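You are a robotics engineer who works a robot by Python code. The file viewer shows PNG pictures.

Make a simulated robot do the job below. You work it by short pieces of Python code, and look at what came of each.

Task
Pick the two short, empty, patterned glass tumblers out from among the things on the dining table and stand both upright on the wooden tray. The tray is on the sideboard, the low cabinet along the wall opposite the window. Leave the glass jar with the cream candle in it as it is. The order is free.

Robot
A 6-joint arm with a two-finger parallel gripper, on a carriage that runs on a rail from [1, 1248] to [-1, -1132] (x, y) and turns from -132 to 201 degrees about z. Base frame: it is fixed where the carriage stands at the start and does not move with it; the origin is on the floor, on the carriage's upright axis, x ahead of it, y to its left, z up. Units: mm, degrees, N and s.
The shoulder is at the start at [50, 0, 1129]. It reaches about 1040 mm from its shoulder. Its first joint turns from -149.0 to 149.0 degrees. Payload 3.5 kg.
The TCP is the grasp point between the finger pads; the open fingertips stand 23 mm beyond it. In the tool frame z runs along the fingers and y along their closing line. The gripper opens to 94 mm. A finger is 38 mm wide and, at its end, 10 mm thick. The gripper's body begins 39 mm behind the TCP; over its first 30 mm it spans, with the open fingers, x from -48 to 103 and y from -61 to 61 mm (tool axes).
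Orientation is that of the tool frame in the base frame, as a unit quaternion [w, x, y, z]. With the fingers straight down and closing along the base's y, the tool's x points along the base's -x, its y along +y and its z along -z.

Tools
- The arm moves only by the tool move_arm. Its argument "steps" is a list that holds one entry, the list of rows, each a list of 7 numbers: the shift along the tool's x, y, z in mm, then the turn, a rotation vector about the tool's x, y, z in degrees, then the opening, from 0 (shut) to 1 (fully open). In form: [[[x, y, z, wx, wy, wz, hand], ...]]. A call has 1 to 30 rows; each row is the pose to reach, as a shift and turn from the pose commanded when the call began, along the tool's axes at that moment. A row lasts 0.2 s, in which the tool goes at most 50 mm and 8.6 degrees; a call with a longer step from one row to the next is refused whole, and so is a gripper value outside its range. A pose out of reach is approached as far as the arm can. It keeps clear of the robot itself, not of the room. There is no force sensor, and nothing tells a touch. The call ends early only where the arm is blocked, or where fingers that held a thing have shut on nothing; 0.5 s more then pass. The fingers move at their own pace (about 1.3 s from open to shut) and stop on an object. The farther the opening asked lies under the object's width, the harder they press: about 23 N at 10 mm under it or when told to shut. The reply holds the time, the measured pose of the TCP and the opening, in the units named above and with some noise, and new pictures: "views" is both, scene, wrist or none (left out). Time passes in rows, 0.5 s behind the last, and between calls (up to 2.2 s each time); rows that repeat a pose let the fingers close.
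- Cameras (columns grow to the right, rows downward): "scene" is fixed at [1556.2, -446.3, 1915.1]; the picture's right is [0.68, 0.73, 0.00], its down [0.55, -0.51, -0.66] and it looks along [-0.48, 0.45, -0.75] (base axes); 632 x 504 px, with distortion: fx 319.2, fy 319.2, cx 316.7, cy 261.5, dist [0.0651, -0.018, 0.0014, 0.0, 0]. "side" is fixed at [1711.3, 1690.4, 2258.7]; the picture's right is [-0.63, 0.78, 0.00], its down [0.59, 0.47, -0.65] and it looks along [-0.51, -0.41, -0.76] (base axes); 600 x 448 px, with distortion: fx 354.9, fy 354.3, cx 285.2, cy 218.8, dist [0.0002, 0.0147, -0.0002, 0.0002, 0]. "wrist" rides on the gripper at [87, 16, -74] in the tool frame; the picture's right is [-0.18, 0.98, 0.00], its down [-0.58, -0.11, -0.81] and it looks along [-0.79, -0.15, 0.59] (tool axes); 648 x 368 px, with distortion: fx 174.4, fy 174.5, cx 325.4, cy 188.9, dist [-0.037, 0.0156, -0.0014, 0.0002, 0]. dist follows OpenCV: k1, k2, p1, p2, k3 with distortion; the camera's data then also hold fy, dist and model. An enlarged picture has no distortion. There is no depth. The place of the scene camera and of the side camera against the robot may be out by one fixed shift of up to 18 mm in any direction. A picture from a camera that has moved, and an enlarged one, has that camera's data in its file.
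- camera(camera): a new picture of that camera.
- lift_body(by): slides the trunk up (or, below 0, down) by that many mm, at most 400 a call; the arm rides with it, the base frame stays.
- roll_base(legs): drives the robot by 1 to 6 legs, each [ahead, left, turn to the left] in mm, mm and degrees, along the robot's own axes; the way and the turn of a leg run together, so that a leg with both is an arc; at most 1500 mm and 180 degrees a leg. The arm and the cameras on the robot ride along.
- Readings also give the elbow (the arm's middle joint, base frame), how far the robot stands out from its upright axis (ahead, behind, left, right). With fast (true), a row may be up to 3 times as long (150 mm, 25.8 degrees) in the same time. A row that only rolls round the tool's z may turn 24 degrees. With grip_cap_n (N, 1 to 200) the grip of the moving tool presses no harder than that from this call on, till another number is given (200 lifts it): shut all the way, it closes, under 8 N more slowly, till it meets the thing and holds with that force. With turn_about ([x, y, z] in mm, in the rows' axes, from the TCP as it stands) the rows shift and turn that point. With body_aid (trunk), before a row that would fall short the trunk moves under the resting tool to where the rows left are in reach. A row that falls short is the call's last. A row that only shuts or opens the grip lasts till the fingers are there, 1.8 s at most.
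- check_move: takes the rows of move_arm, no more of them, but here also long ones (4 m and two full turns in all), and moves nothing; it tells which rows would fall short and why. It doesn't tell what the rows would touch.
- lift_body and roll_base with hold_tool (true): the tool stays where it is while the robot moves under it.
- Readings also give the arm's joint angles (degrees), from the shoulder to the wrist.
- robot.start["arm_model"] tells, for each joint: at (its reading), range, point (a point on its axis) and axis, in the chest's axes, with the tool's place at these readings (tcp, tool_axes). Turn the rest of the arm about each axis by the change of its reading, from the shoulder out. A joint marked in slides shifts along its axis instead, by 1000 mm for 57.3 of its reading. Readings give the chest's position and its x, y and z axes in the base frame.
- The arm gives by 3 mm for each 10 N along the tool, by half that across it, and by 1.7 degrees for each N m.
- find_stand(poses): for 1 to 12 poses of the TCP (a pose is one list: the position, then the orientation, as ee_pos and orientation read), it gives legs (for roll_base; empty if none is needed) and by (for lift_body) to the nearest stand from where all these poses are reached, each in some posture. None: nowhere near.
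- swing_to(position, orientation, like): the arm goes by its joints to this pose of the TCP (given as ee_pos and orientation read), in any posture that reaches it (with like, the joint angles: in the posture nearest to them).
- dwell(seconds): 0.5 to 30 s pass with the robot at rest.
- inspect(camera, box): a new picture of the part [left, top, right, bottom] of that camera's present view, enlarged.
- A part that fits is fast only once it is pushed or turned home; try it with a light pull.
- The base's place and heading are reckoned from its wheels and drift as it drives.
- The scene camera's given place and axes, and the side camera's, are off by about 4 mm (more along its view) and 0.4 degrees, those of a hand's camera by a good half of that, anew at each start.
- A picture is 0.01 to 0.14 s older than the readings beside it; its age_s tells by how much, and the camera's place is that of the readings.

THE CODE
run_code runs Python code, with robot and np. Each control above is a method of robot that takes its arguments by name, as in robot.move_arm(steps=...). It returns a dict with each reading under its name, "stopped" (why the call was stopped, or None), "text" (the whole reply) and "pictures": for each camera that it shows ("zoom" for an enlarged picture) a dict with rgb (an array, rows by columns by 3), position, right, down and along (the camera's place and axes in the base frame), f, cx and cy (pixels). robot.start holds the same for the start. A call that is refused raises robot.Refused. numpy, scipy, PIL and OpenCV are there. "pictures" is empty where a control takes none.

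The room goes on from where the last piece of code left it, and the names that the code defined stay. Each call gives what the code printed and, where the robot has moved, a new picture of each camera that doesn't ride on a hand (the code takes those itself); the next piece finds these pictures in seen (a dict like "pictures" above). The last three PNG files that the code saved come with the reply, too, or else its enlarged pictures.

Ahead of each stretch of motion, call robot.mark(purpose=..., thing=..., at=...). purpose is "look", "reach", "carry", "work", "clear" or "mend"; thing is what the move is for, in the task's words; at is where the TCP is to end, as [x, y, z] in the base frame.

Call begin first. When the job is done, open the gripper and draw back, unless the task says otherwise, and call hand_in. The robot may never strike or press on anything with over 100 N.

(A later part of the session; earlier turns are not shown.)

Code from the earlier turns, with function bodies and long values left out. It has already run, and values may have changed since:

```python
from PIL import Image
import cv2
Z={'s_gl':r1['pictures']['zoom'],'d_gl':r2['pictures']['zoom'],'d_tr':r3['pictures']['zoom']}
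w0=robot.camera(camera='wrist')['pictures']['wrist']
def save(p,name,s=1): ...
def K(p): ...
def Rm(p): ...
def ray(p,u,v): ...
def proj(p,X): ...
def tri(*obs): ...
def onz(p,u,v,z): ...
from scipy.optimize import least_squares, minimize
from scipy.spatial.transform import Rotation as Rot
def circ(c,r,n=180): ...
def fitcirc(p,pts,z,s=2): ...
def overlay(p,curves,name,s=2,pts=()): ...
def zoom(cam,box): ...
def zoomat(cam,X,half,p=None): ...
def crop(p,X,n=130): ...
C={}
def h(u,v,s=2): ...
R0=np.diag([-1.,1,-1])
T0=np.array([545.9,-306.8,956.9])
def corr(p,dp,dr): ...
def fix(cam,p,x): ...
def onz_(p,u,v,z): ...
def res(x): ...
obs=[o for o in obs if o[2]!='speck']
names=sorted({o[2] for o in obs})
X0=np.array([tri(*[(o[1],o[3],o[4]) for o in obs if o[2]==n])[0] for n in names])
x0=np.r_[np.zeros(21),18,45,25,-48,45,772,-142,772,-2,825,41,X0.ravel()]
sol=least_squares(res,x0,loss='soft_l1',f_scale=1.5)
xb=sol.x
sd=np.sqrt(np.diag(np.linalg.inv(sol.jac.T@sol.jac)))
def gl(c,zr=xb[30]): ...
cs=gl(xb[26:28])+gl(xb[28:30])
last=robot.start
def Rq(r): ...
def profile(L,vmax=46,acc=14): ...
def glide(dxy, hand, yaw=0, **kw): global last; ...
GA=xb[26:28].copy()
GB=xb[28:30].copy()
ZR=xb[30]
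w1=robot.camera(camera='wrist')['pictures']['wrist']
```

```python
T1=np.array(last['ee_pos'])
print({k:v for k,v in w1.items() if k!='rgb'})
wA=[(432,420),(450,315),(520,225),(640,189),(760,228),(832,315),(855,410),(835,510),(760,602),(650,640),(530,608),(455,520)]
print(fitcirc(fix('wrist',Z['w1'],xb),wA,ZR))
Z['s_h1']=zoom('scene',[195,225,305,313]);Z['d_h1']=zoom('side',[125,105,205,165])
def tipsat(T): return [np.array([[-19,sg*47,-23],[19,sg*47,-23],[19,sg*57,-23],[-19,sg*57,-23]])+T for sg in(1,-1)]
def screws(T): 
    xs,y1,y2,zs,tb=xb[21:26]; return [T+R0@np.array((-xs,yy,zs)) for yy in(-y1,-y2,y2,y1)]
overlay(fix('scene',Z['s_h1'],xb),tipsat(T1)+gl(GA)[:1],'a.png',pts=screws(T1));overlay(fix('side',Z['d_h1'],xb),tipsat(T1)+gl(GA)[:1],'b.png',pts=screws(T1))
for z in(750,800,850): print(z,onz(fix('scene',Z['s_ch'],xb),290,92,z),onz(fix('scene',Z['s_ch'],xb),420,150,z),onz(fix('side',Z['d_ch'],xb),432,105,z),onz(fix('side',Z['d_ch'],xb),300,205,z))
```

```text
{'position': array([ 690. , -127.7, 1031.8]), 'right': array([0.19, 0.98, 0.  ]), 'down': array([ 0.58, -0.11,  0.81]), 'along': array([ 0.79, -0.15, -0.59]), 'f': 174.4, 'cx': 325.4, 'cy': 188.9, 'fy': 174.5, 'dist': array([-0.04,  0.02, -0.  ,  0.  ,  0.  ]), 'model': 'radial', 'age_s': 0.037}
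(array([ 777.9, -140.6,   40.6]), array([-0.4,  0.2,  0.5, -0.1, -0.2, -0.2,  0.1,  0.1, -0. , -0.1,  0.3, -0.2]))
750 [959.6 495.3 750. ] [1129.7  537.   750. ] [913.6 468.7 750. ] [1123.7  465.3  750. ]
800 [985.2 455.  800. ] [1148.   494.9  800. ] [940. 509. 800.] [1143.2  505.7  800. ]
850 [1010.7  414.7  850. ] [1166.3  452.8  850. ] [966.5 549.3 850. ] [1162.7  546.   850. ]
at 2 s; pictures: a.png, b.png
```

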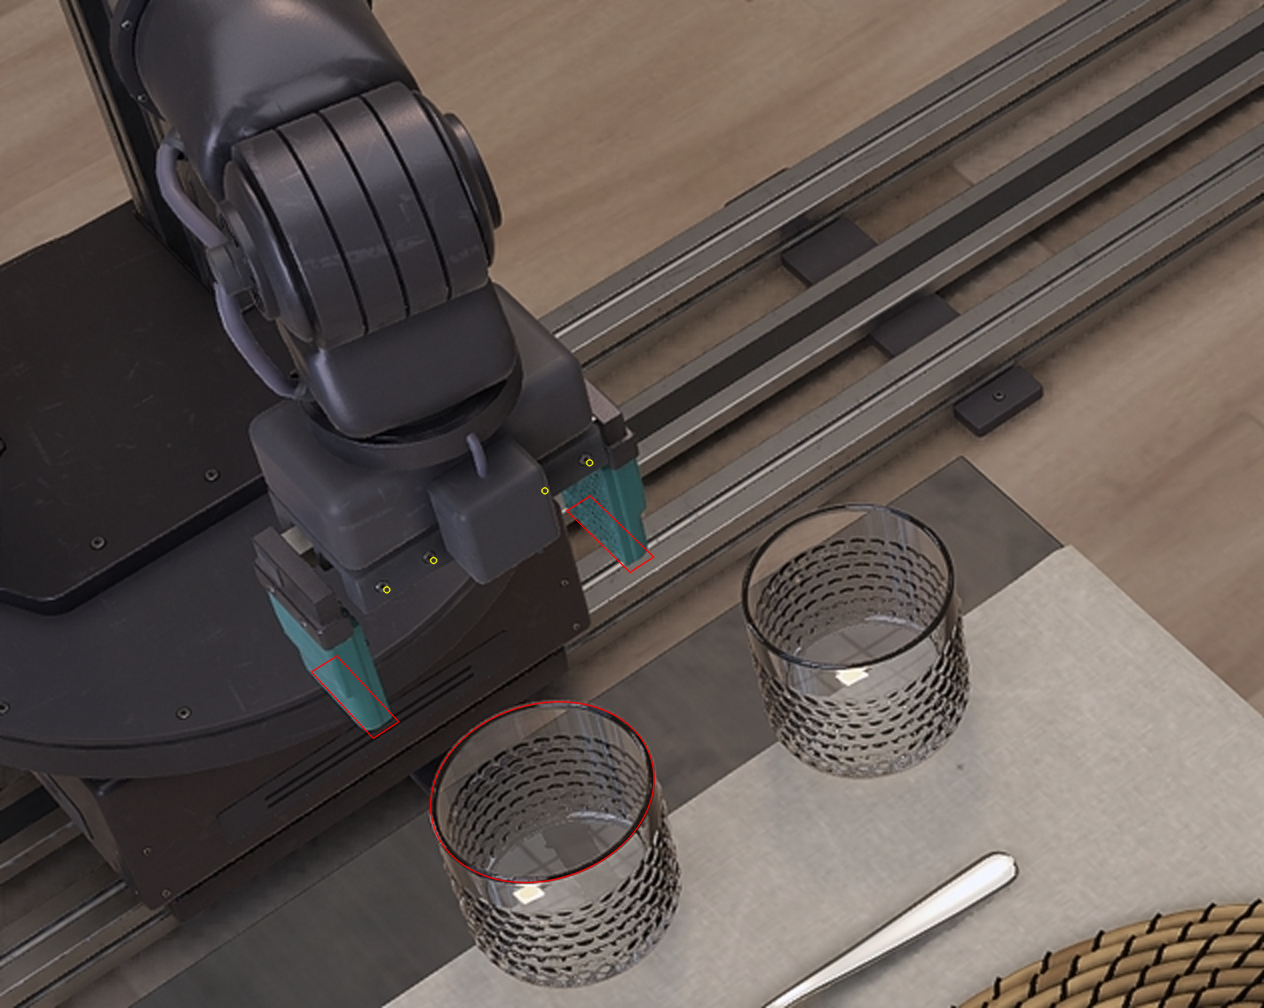

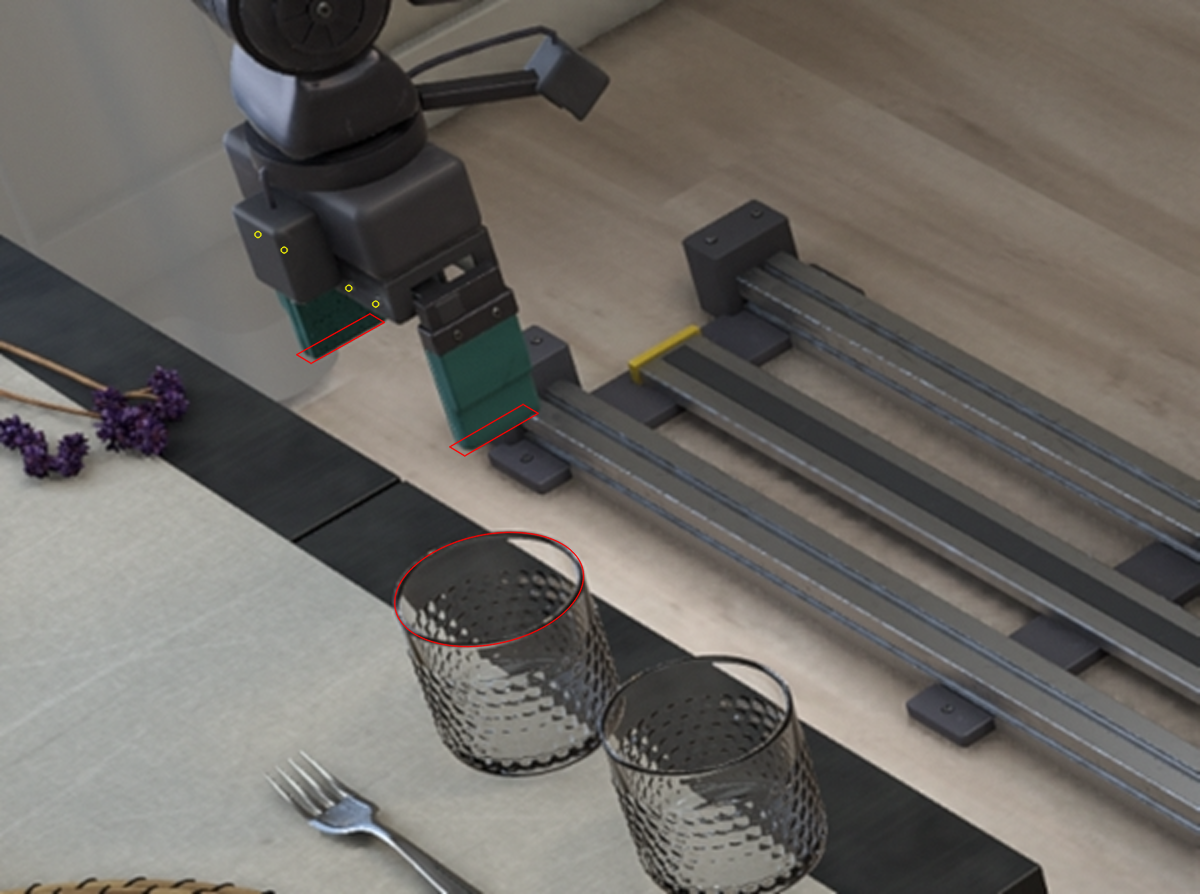

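```python
last=robot.lift_body(by=-151); print(last['text'])
w2=robot.camera(camera='wrist')['pictures']['wrist']; save(w2,'a.png',2)
if last['stopped'] is None and abs(last['ee_pos'][2]-805.5)<4:
    last=robot.move_arm(steps=[[[0,0,0,0,0,0,0]]],views='wrist'); print(last['text'])
    w3=last['pictures']['wrist']; save(w3,'b.png',2)
    gripA=last
Z['s_g1']=zoom('scene',[195,245,305,333]); save(Z['s_g1'],'c.png',2)
```

```text
t: 4.7
ee_pos: [777.1, -145.2, 805.3]
orientation: [0.0, 0.0, 1.0, 0.0]
width: 94.1
joint angles: [11.2, 0.0, 9.7, 9.9, 0.0, -90.0, -11.2]
elbow: [680.1, -124.5, 979.0]
trunk travel left (down, up): [-503.0, 467.0]
robot x, y, heading: [0.3, 1.8, 0.1]
stands out: [825.0, 218.0, 1458.0, 1342.0]
chest position: [0.5, 0.1, 977.1]
chest axes: [[1.0, 0.0, 0.0], [0.0, 1.0, 0.0], [0.0, 0.0, 1.0]]
t: 5.8
ee_pos: [777.1, -145.1, 805.3]
orientation: [0.0, 0.0, 1.0, 0.0]
width: 81.9
joint angles: [11.2, 0.0, 9.7, 9.9, 0.0, -90.0, -11.2]
elbow: [680.1, -124.5, 979.0]
joints allow a turn about the tool's z of: [180.0, -160.0]
trunk travel left (down, up): [-503.0, 467.0]
robot x, y, heading: [0.3, 1.8, 0.1]
stands out: [825.0, 218.0, 1458.0, 1342.0]
chest position: [0.5, 0.1, 977.2]
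chest axes: [[1.0, 0.0, 0.0], [0.0, 1.0, 0.0], [0.0, 0.0, 1.0]]
at 6 s; pictures: scene, side, a.png, b.png, c.png
```

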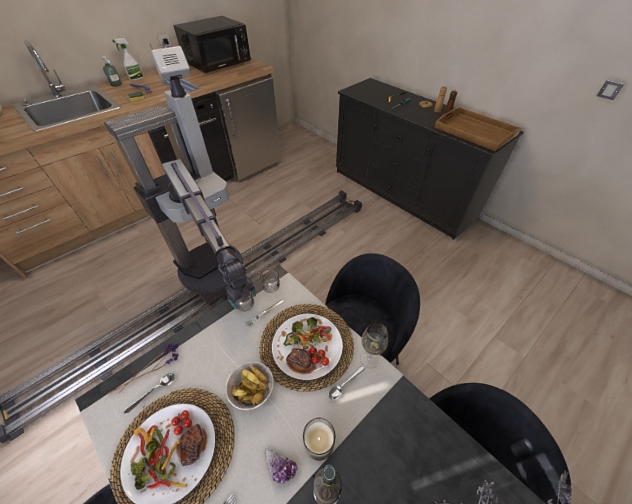

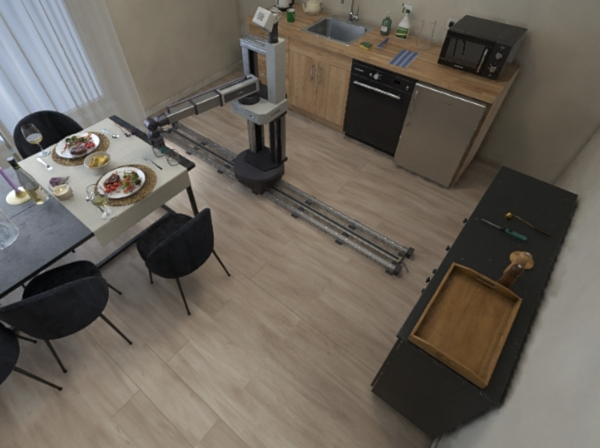

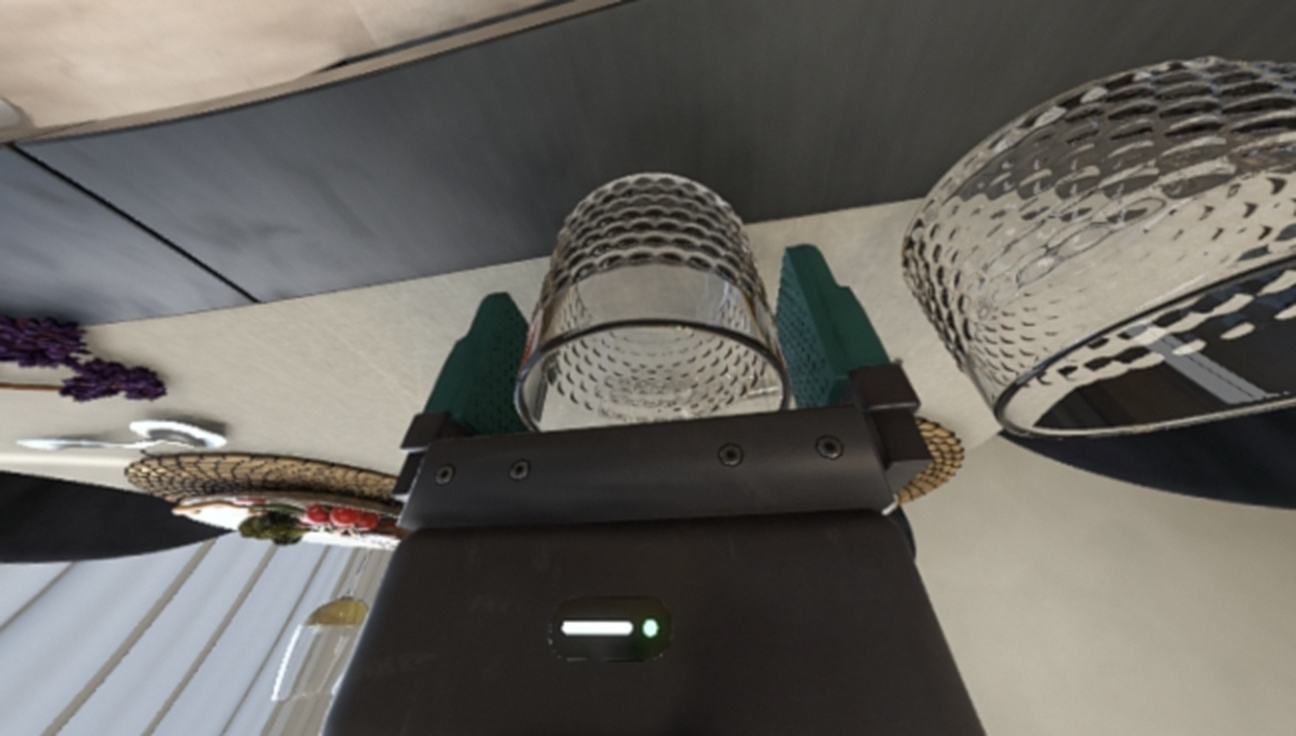

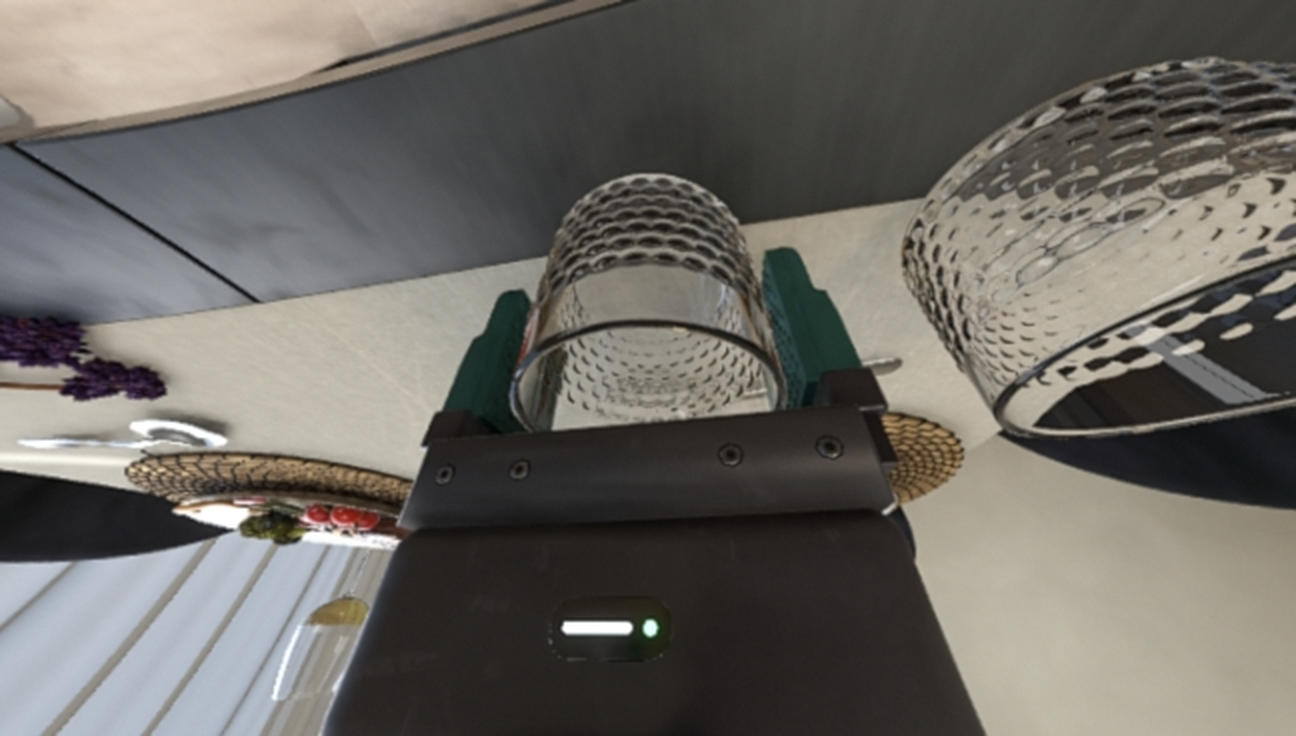

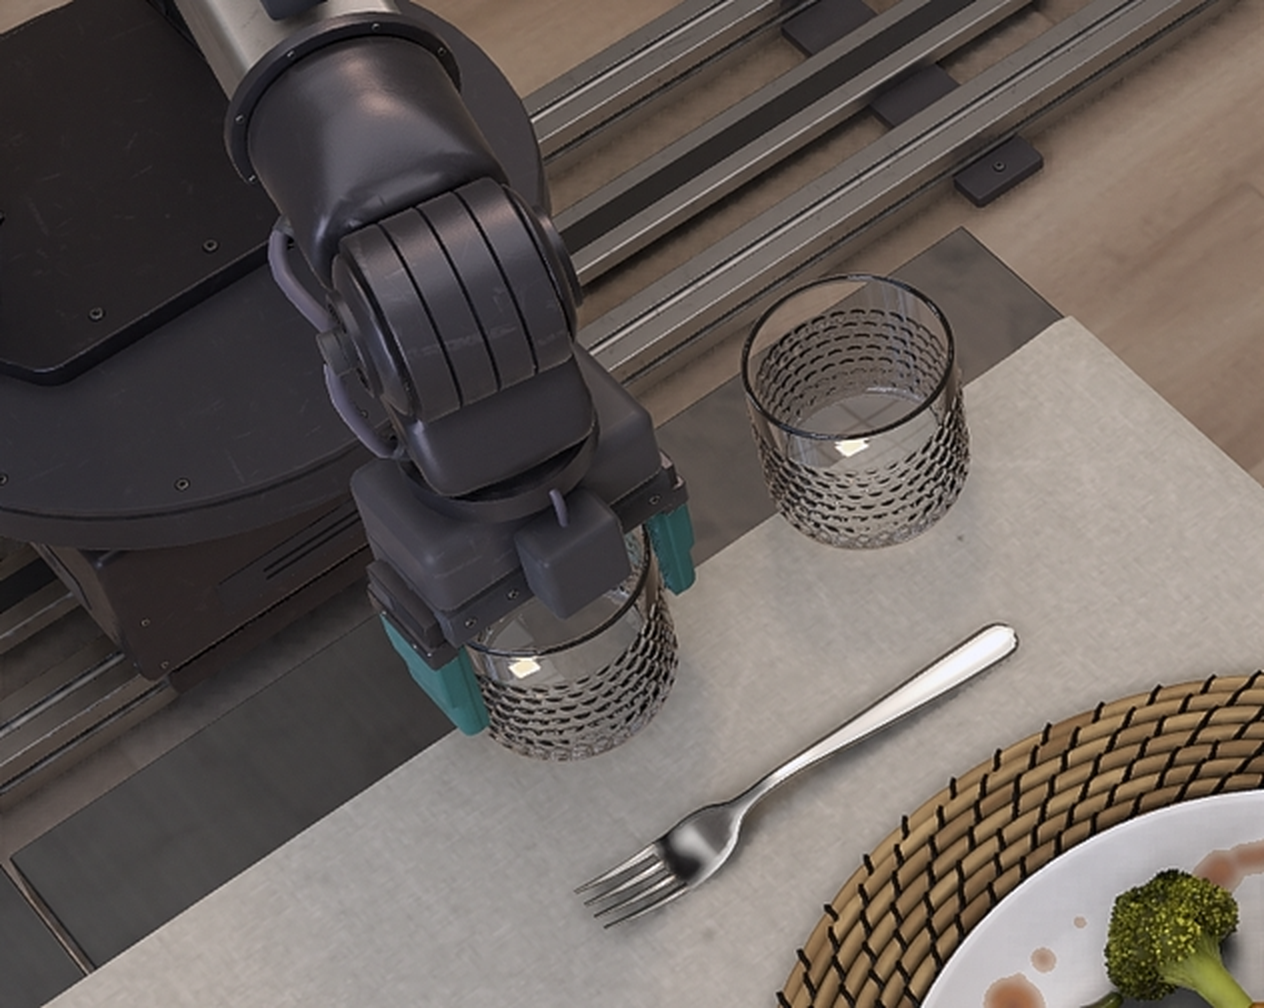

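```python
P1=np.array([690.,1805.])
robot.mark(purpose='carry',thing='first patterned glass tumbler',at=[690,1805,868])
last=robot.lift_body(by=150); print(last['text'])
w4=robot.camera(camera='wrist')['pictures']['wrist']; save(w4,'a.png',2)
if last['stopped'] is None and last['width']>78:
    last=robot.roll_base(legs=[[0,1240,0]]); print(last['text'])
    w5=robot.camera(camera='wrist')['pictures']['wrist']; save(w5,'b.png',2); r5=last
```

```text
t: 8.1
ee_pos: [776.7, -144.9, 955.0]
orientation: [0.0, 0.0, 1.0, 0.0]
width: 81.9
joint angles: [11.2, 0.0, 9.6, 9.9, 0.0, -90.0, -11.2]
elbow: [676.5, -125.0, 1128.9]
trunk travel left (down, up): [-653.0, 317.0]
robot x, y, heading: [0.3, 1.8, 0.1]
stands out: [825.0, 219.0, 1458.0, 1342.0]
chest position: [0.6, 0.1, 1128.2]
chest axes: [[1.0, 0.0, -0.0002], [0.0, 1.0, 0.0], [0.0002, 0.0, 1.0]]
t: 14.4
ee_pos: [777.5, 1098.0, 955.1]
orientation: [0.0, 0.002, 1.0, 0.0]
width: 81.9
joint angles: [11.2, 0.0, 9.6, 9.9, 0.0, -90.0, -11.2]
elbow: [681.1, 1118.7, 1126.9]
trunk travel left (down, up): [-653.0, 317.0]
robot x, y, heading: [-1.0, 1246.5, -0.1]
stands out: [825.0, 218.0, 234.0, 2587.0]
chest position: [0.6, 1246.1, 1128.0]
chest axes: [[1.0, -0.0044, -0.0001], [0.0044, 1.0, -0.0002], [0.0001, 0.0002, 1.0]]
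at 14 s; pictures: scene, side, a.png, b.png
```

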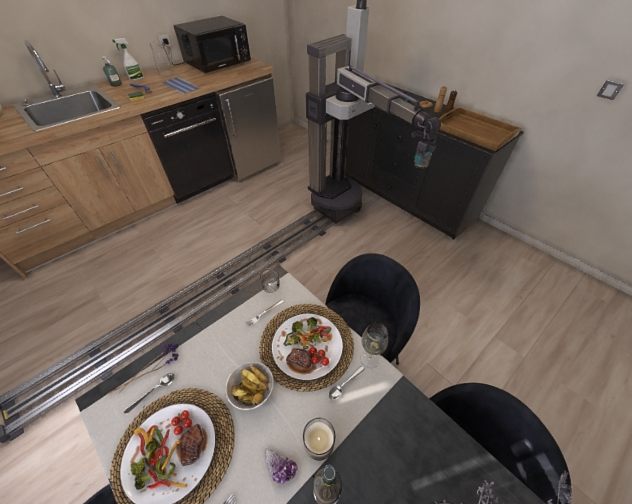

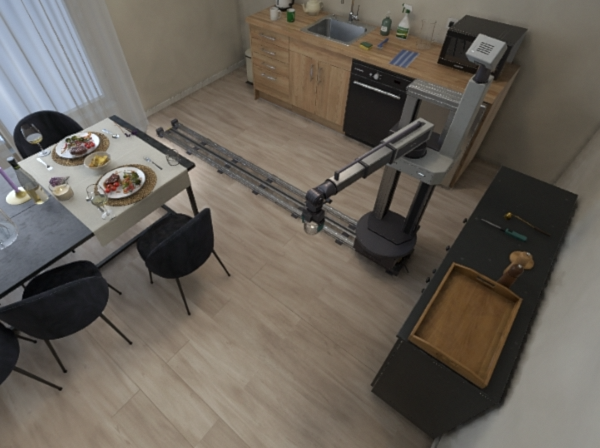

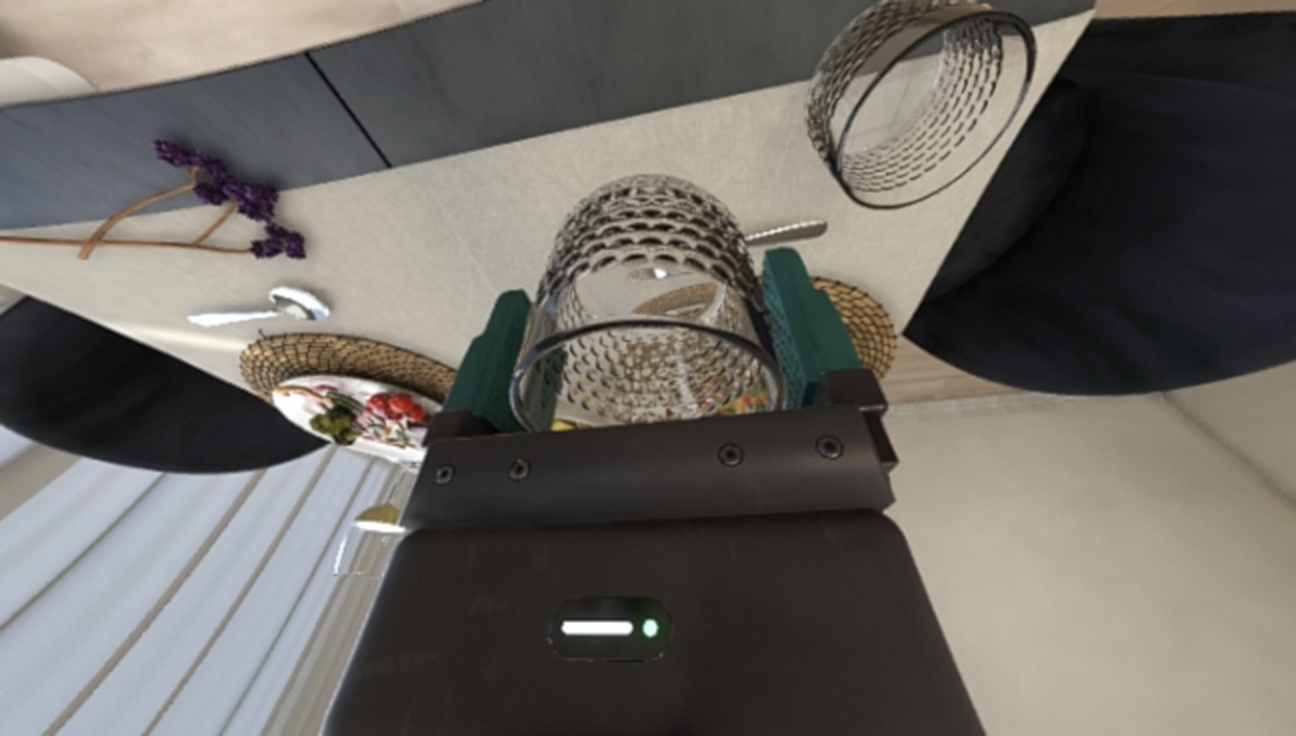

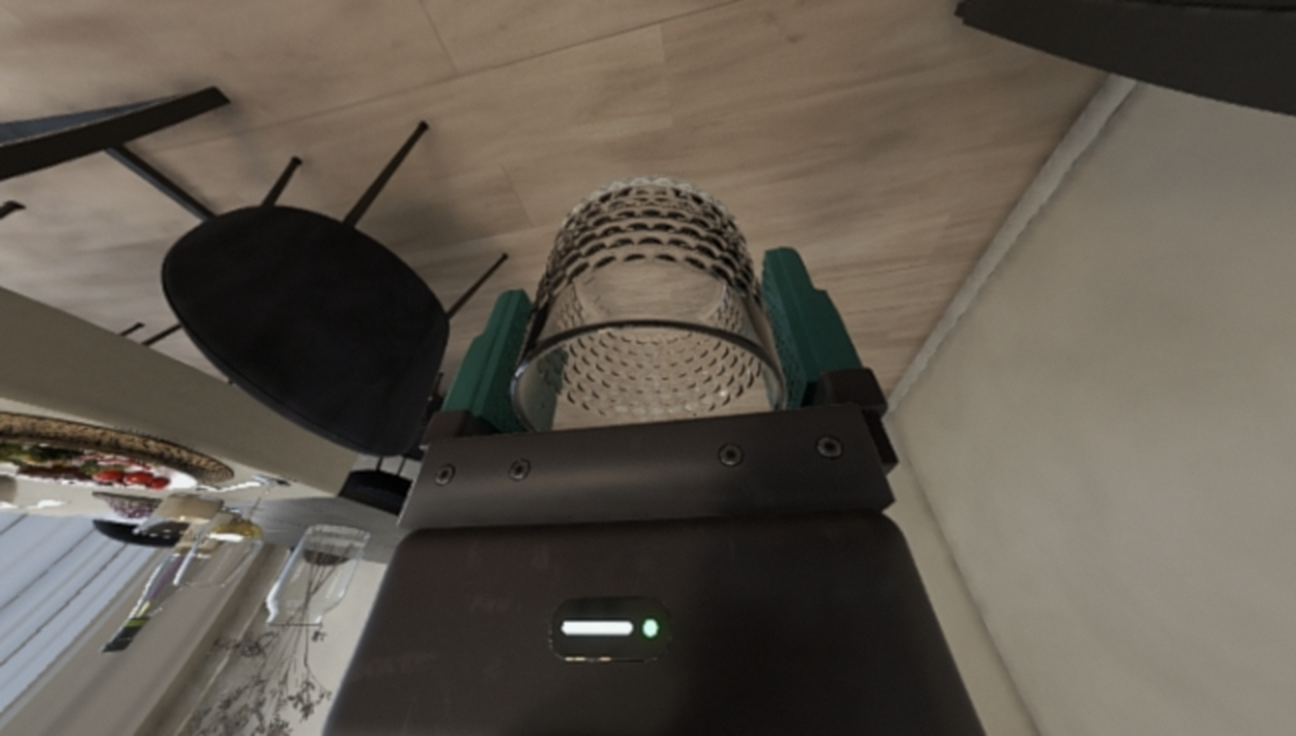

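```python
T5=np.array(last['ee_pos'])
Z['s_h5']=zoomat('scene',T5+[0,0,60],52);Z['d_h5']=zoomat('side',T5+[0,0,60],50)
P1=np.array([698.,1808.])
d=P1-T5[:2]
chk=robot.check_move(steps=[[[float(-d[0]),float(d[1]),0,0,0,0,0]]])['text'];print(chk)
if 'every row' in chk:
    glide(d,0)
    r6=last;T6=np.array(last['ee_pos'])
    w6=robot.camera(camera='wrist')['pictures']['wrist']
    PT=dict(zip(names,xb[32:].reshape(-1,3)))
    def poly(pts,n=30): return np.vstack([np.linspace(a,b,n) for a,b in zip(pts,pts[1:]+pts[:1])])
    trayrim=poly([PT[k] for k in('FL','BL','BR','FR')])
    overlay(fix('wrist',w6,xb),[],'a.png',pts=[PT[k] for k in('BR','FR','cabFR')])
    Z['s_h6']=zoom('scene',[420,65,535,157]);Z['d_h6']=zoom('side',[390,240,590,390])
    overlay(fix('scene',Z['s_h6'],xb),[trayrim],'b.png',pts=screws(T6));overlay(fix('side',Z['d_h6'],xb),[trayrim],'c.png',pts=screws(T6))
```

```text
every row is in reach
t: 18.8
ee_pos: [698.0, 1806.5, 956.4]
orientation: [0.0, 0.002, 1.0, 0.0]
width: 81.9
joint angles: [-41.2, 0.0, 13.0, 13.2, 0.0, -90.0, 41.2]
elbow: [622.8, 1741.4, 1128.3]
joints allow a turn about the tool's z of: [130.0, -210.0]
trunk travel left (down, up): [-653.0, 317.0]
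robot x, y, heading: [-1.0, 1246.8, -0.1]
stands out: [747.0, 219.0, 620.0, 2587.0]
chest position: [0.3, 1244.7, 1128.7]
chest axes: [[1.0, -0.0044, -0.0001], [0.0044, 1.0, -0.0001], [0.0001, 0.0001, 1.0]]
at 19 s; pictures: scene, side, a.png, b.png, c.png
```

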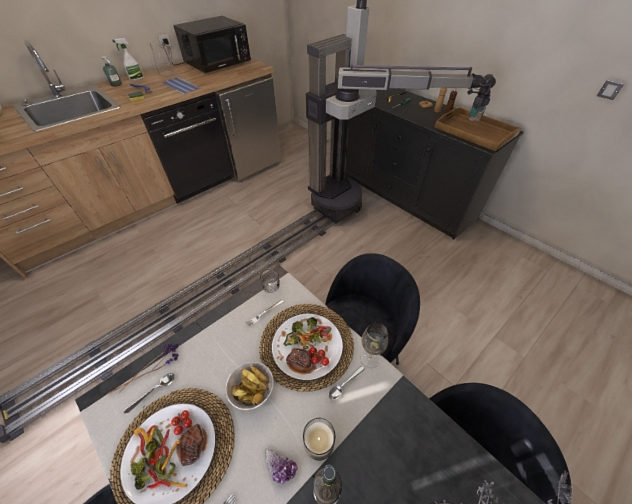

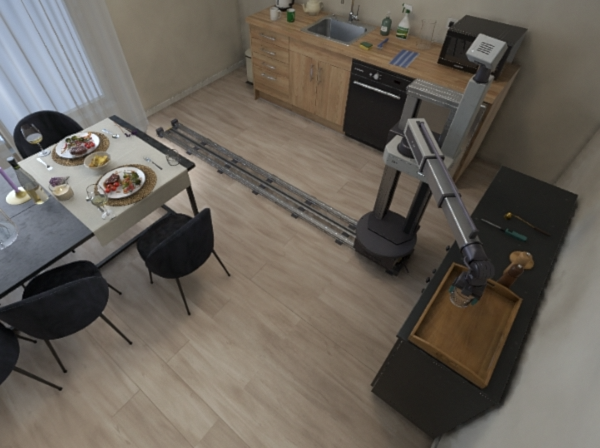

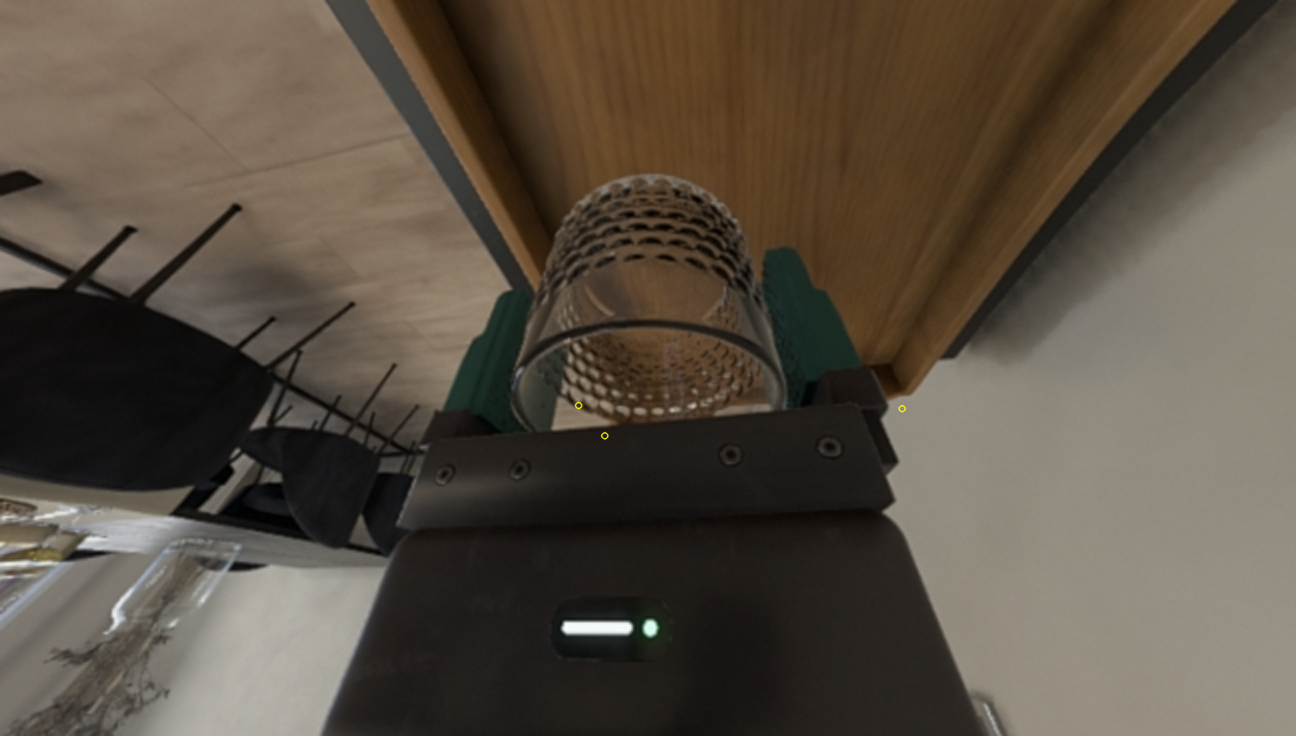

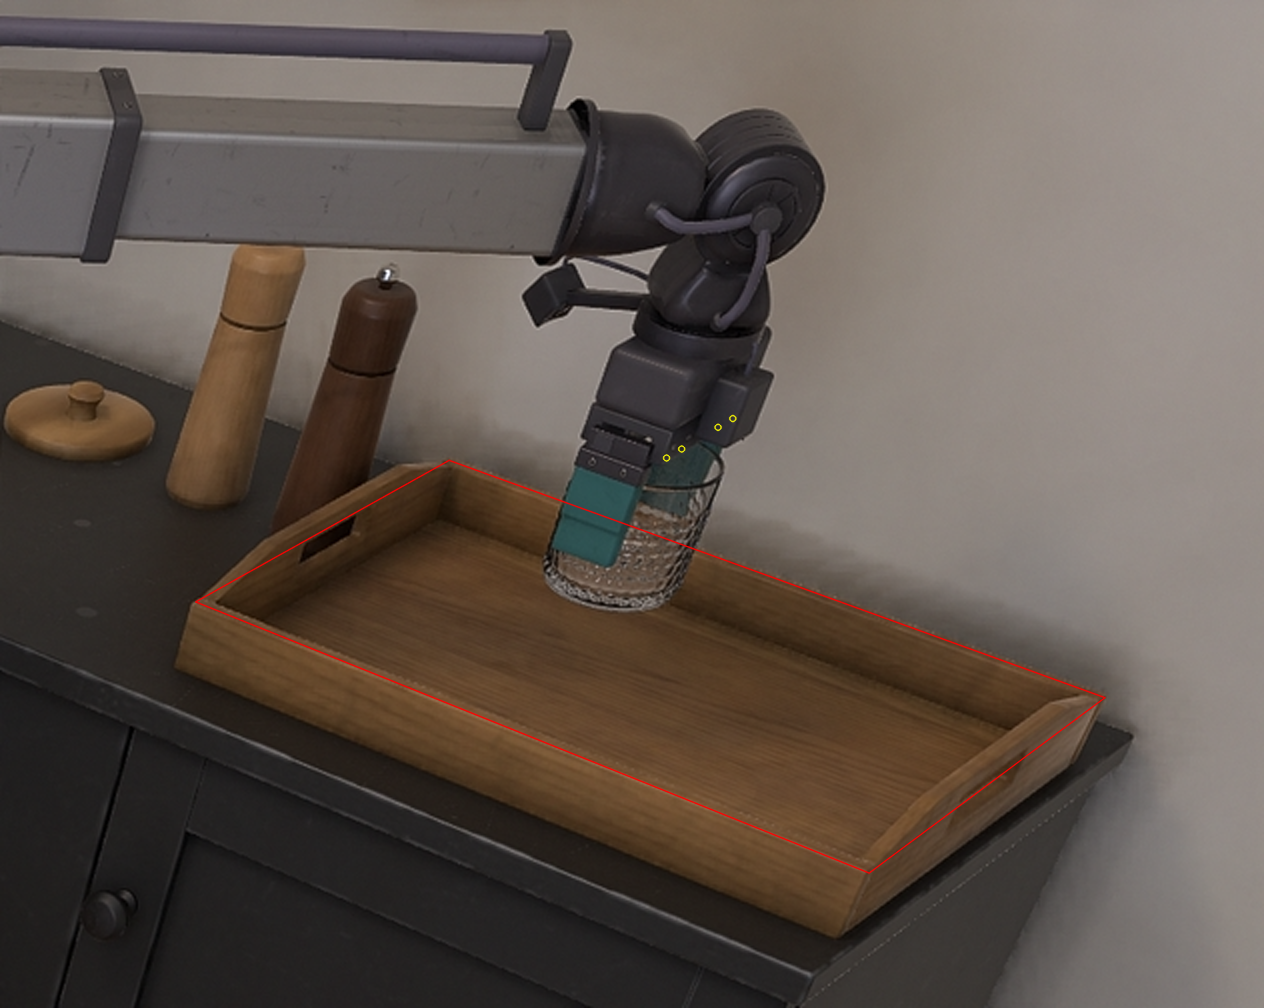

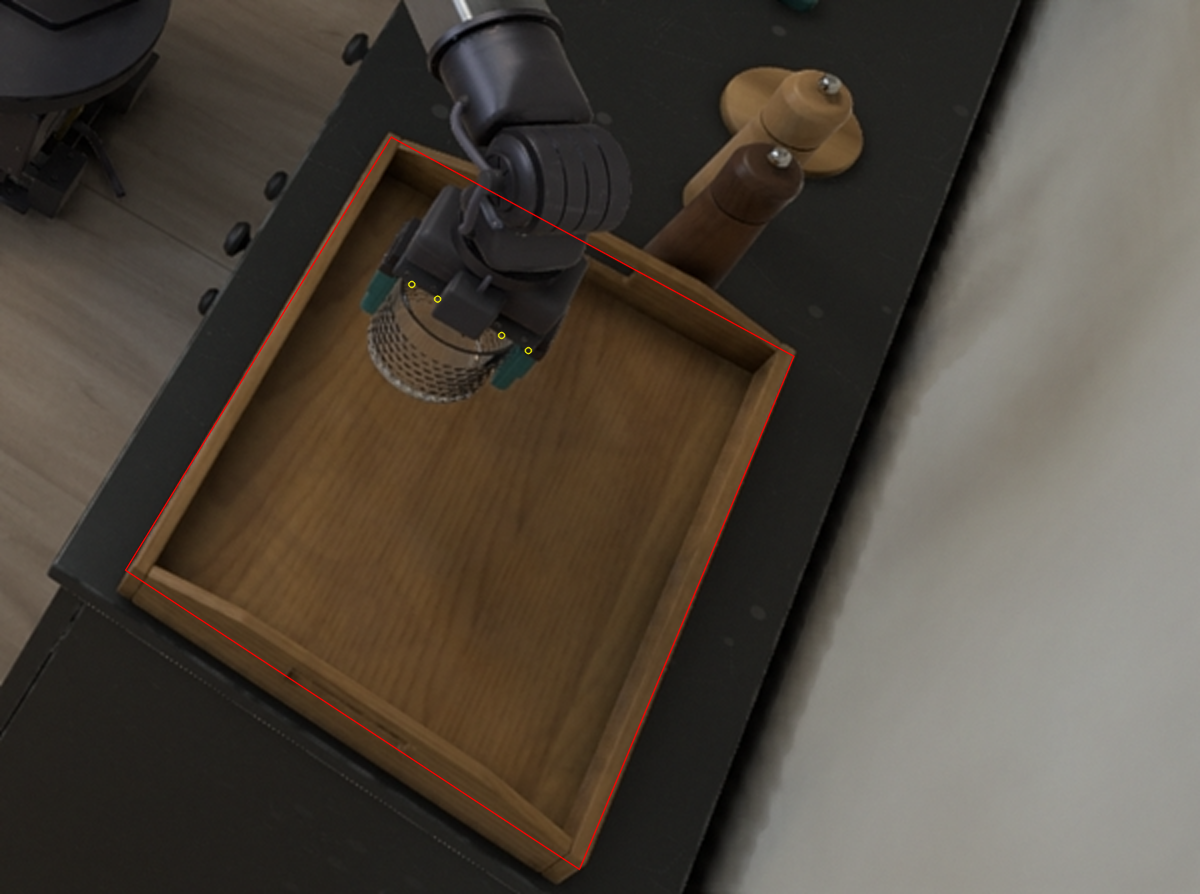

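```python
def bright(im,g=0.65): return (255*(im/255.)**g).astype(np.uint8)
LM2={'FL':PT['FL']-[0,0,20],'BL':PT['BL']-[0,0,20],'BR':PT['BR']+[0,15,-25],'FR':PT['FR']-[0,15,25],'mill2':PT['mill2']}
for cam in('scene','side'):
    for n,X in LM2.items():
        C[cam,n]=crop(zoomat(cam,X,50),X,90 if cam=='scene' else 150)
im=np.vstack([np.hstack([C[cam,n]['rgb'] for n in LM2]) for cam in('scene','side')])
Image.fromarray(bright(im)).save('a.png')
def cropN(p,X,n,N):
    u,v=proj(p,X)[0]; H,W=p['rgb'].shape[:2]
    l=int(min(max(u-n/2,0),W-n)); t=int(min(max(v-n/2,0),H-n))
    q=dict(p); q['rgb']=bright(cv2.resize(np.ascontiguousarray(p['rgb'][t:t+n,l:l+n]),(N,N),interpolation=cv2.INTER_CUBIC))
    s=N/n; q['f']=p['f']*s; q['cx']=(p['cx']-l+.5)*s-.5; q['cy']=(p['cy']-t+.5)*s-.5
    return q
C['scene','h6']=cropN(zoomat('scene',T6,50),T6+[0,0,10],170,700);C['side','h6']=cropN(zoomat('side',T6,50),T6+[0,0,10],290,700)
Image.fromarray(np.hstack([C['scene','h6']['rgb'],C['side','h6']['rgb']])).save('b.png')
Z['w6a']=zoom('wrist',[400,150,510,212]);Z['w6b']=zoom('wrist',[150,0,410,148]);Z['w6c']=zoom('wrist',[400,20,640,156]);Z['w6d']=zoom('wrist',[220,70,480,218])
Image.fromarray(bright(np.vstack([np.hstack([Z[k]['rgb'][:360,:640] for k in ks]) for ks in(('w6a','w6b'),('w6c','w6d'))]))).save('c.png')
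print([Z[k]['rgb'].shape for k in('w6a','w6b','w6c','w6d')])
```

```text
[(372, 648, 3), (372, 648, 3), (372, 648, 3), (372, 648, 3)]
at 19 s; pictures: a.png, b.png, c.png
```

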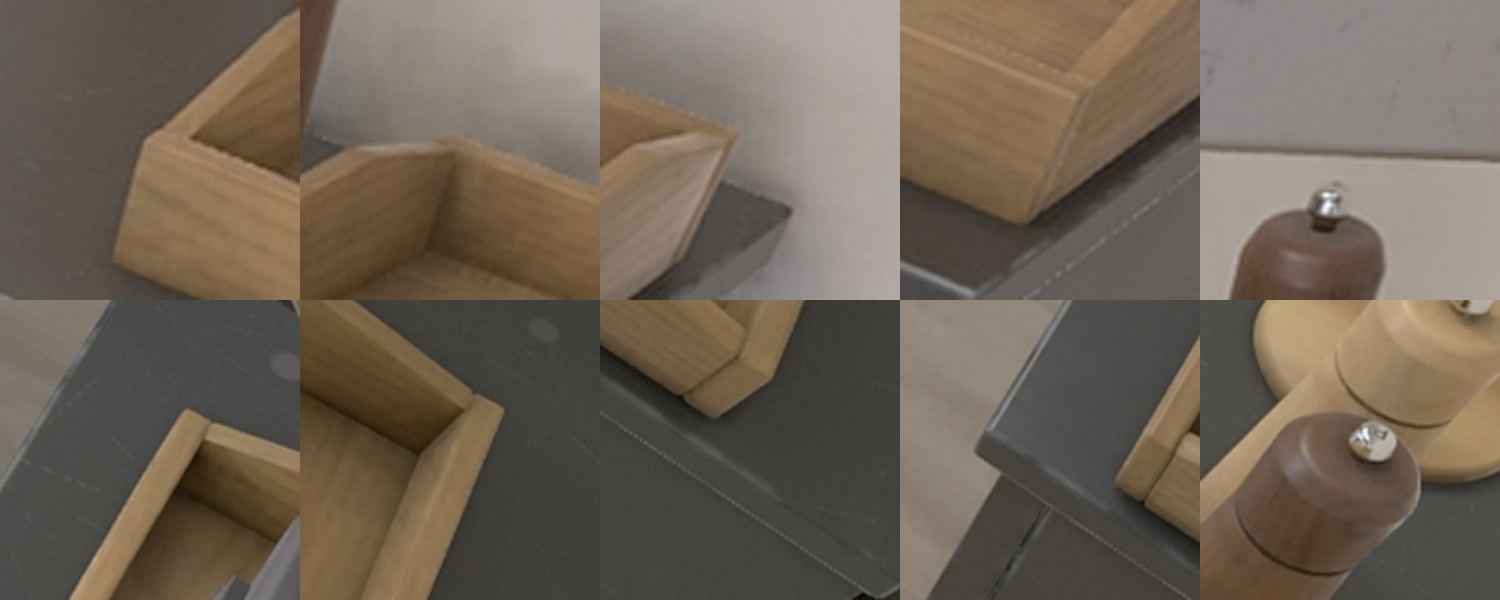

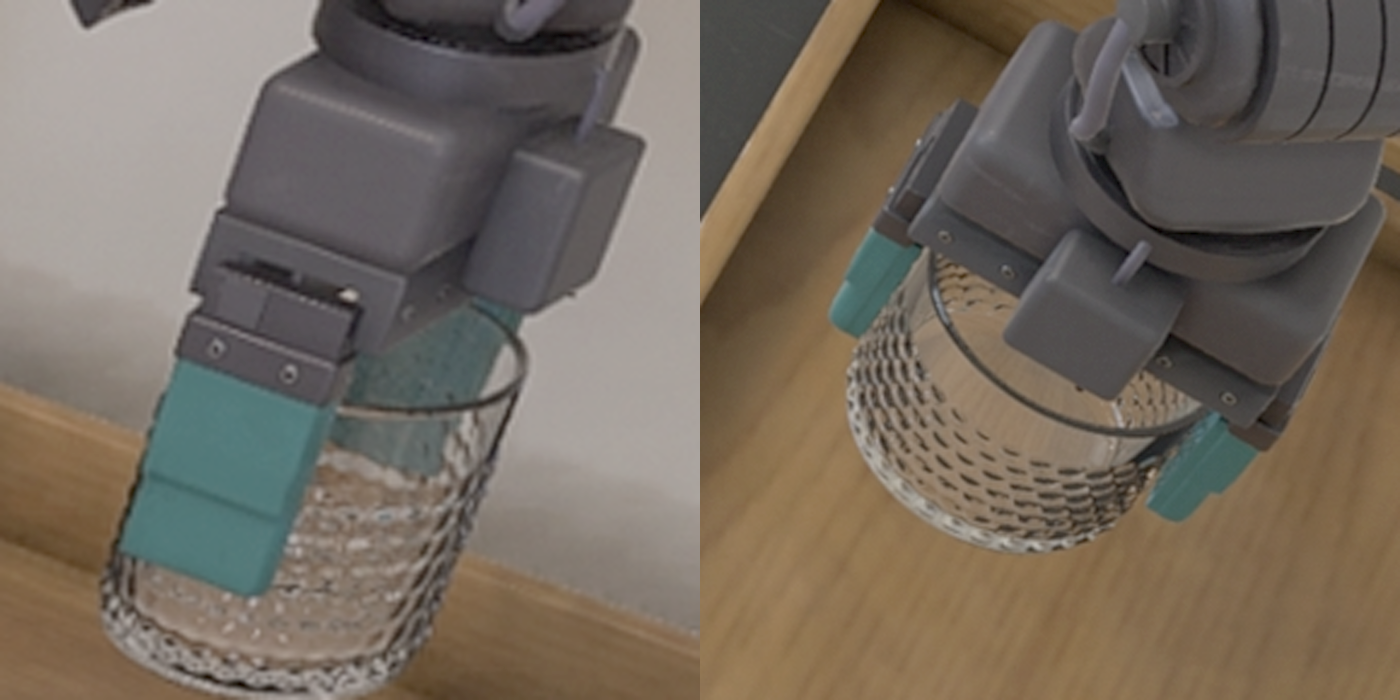

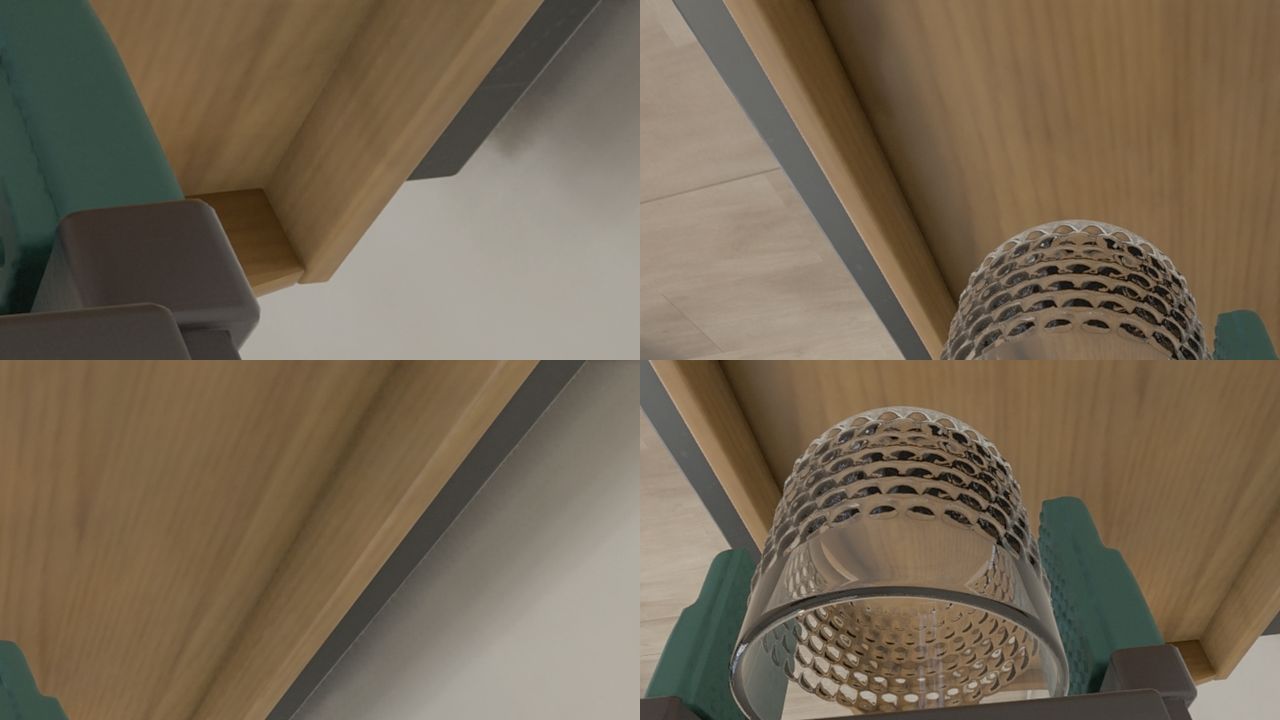

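```python
w0f=fix('wrist',w0,xb)
camoff=R0.T@(w0f['position']-T0); camax={k:R0.T@w0f[k] for k in('right','down','along')}
def wfix(p,T,yaw=0):
    R=Rot.from_euler('z',yaw,degrees=True).as_matrix()@R0
    q=dict(p);q['position']=np.array(T)+R@camoff
    for k in camax:q[k]=R@camax[k]
    return q
print(camoff,w6['position']-T6,w6['right'],r6['orientation'])
SG={'FL':(-1,-1),'BL':(-1,1),'BR':(1,1),'FR':(1,-1)}
def model(m):
    cx,cy,yaw,a1,b1,z1,a0,b0,z0,ai,bi,zf,xR,yF,yB,cyaw,mx,my,mz=m
    Rz=Rot.from_euler('z',yaw,degrees=True).as_matrix();P={}
    for k,(i,j) in SG.items():
        for t,(a,b,z) in dict(t=(a1,b1,z1),b=(a0,b0,z0),f=(ai,bi,zf)).items(): P[k+t]=Rz@[i*a,j*b,z]+[cx,cy,0]
    Rc=Rot.from_euler('z',cyaw,degrees=True).as_matrix()
    P['cFR']=np.array([xR,yF,z0]);P['cBR']=P['cFR']+Rc@[0,yB-yF,0];P['cFL']=P['cFR']+Rc@[-500,0,0];P['cBL']=P['cBR']+Rc@[-500,0,0];P['mill']=np.array([mx,my,mz]);return P
o2=[('scene','FL','FLt',148,139),('scene','FL','FLb',114,262),('scene','BL','BLt',149,134),('scene','BL','BLf',126,250),('scene','BR','BRt',139,132),('scene','BR','BRb',80,260),('scene','BR','cBR',193,210),('scene','FR','FRt',181,94),('scene','FR','FRb',126,225),('scene','FR','cFR',75,293),('scene','mill2','mill',126,203),
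('side','FL','FLt',187,108),('side','BL','BLt',204,109),('side','BL','BLf',118,155),('side','BR','BRt',173,77),('side','BR','BRb',116,118),('side','FR','FRt',243,135),('side','FR','FRb',216,183),('side','FR','cFR',85,133),('side','mill2','mill',173,142)]
wl=[('w6b','FLf','FRf',[(172,0),(315,305)]),('w6b','FLt','FRt',[(82,0),(292,358)]),('w6b','cFL','cFR',[(32,0),(265,358)]),('w6c','BLt','BRt',[(533,0),(267,358)]),('w6c','cBL','cBR',[(585,0),(290,358)])]
def fix2(cam,p,x):
    if cam=='scene': return corr(fix(cam,p,xb),x[0:3]+x[3:6],x[6:9])
    if cam=='side': return corr(fix(cam,p,xb),x[0:3]+x[9:12],x[12:15])
    return corr(wfix(p,T6,x[21]),x[15:18],x[18:21])
def res2(x):
    r=[x[0:3]/[4,6,1.5],x[3:6]/3,x[6:9]/.2,x[9:12]/3,x[12:15]/.2,x[15:18]/.7,x[18:21]/.2,[x[21]/.3]]
    P=model(x[22:])
    for cam,c,n,u,v in o2: r.append((proj(fix2(cam,C[cam,c],x),P[n])[0]-(u,v))/3)
    Rz=Rot.from_euler('z',x[21],degrees=True).as_matrix(); sc=[T6+Rz@(s-T6) for s in screws(T6)]
    for X,uv in zip(sc,[(408,313),(443,293)]): r.append((proj(fix2('scene',C['scene','h6'],x),X)[0]-uv)/2)
    for X,uv in zip(sc,[(245,236),(307,272),(464,361),(529,398)]): r.append((proj(fix2('side',C['side','h6'],x),X)[0]-uv)/2)
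    for n,uv in dict(BRf=(263,189),BRt=(328,282),cBR=(456,175)).items(): r.append((proj(fix2('wrist',Z['w6a'],x),P[n])[0]-uv)/3)
    for k,a,b,pts in wl:
        q=fix2('wrist',Z[k],x); nrm=np.cross(P[a]-q['position'],P[b]-q['position']);nrm/=np.linalg.norm(nrm)
        r.append([ray(q,*uv)[1]@nrm/.005 for uv in pts])
    return np.concatenate(r)
m0=[715,1865,0,228,152,850,226,146,803,215,135,810,950,1670,2070,0,445,1935,984]
s2=least_squares(res2,np.r_[np.zeros(22),m0],loss='soft_l1',f_scale=1.5);x2=s2.x
sd2=np.sqrt(np.diag(np.linalg.inv(s2.jac.T@s2.jac)))
print(s2.cost,len(s2.fun));print(x2[:21].reshape(-1,3),x2[21])
for n,a,b in zip('cx,cy,yaw,a1,b1,z1,a0,b0,z0,ai,bi,zf,xR,yF,yB,cyaw,mx,my,mz'.split(','),x2[22:],sd2[22:]):print(n,round(a,1),round(b,1))
print(s2.fun[22:].round(1))
# held rim, in the hand
wH=[(731,305),(745,272),(790,243),(860,227),(930,227),(1000,243),(1050,275),(1068,315)]
q=wfix(Z['w6d'],T6)
f=lambda c:[np.linalg.norm(onz_(q,u,v,c[2])[:2]-c[:2])-40.6 for u,v in wH]
sH=least_squares(f,T6+[0,0,22]);print('rim rel',sH.x-T6,sH.fun)
```

```text
[ 88.73  18.06 -74.49] [-87.2  17.3  74.6] [ 0.19  0.98 -0.  ] [0.0, 0.002, 1.0, 0.0]
10.966325698291792 90
[[ 1.79  3.27 -0.22]
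 [-0.01  0.32 -0.77]
 [-0.13 -0.02  0.1 ]
 [ 1.    0.45 -0.12]
 [-0.01 -0.09 -0.08]
 [ 0.06 -0.01  0.5 ]
 [ 0.04 -0.09 -0.07]] -0.2061515189185204
cx 710.6 0.6
cy 1871.4 0.6
yaw 0.1 0.1
a1 228.5 0.6
b1 154.2 0.5
z1 843.7 0.7
a0 228.6 0.7
b0 154.1 0.7
z0 799.5 0.8
ai 218.2 1.3
bi 142.8 1.0
zf 809.5 1.2
xR 948.5 1.1
yF 1672.6 1.1
yB 2089.6 1.7
cyaw -0.0 0.2
mx 439.3 1.4
my 1941.5 1.3
mz 972.7 1.2
[ 0.2 -0.5 -0.4  0.7 -0.1  0.1 -0.  -0.1  0.3 -0.1 -0.9  0.3  0.  -1.1 -0.1  0.4 -1.4  0.6  1.3 -0.6  0.3  0.6 -0.3  0.3 -0.1 -0.   0.1 -0.  -0.3
  0.6 -0.9  0.4  1.5  0.1 -0.4  1.1  0.6 -1.6  0.3 -0.7 -0.1  0.2  0.5 -0.4 -0.   0.2  0.4  0.  -0.2 -0.2 -0.2 -0.2  0.  -0.2  0.4 -0.4 -0.5  0.7
  0.   0.2  0.1 -0.1 -0.4 -0.7  1.  -0.3  0.4  0.3]
rim rel [-86.31 -22.47  74.49] [-0. -0. -0. -0. -0. -0. -0. -0.]
at 19 s; pictures: none, as the robot has not moved
```

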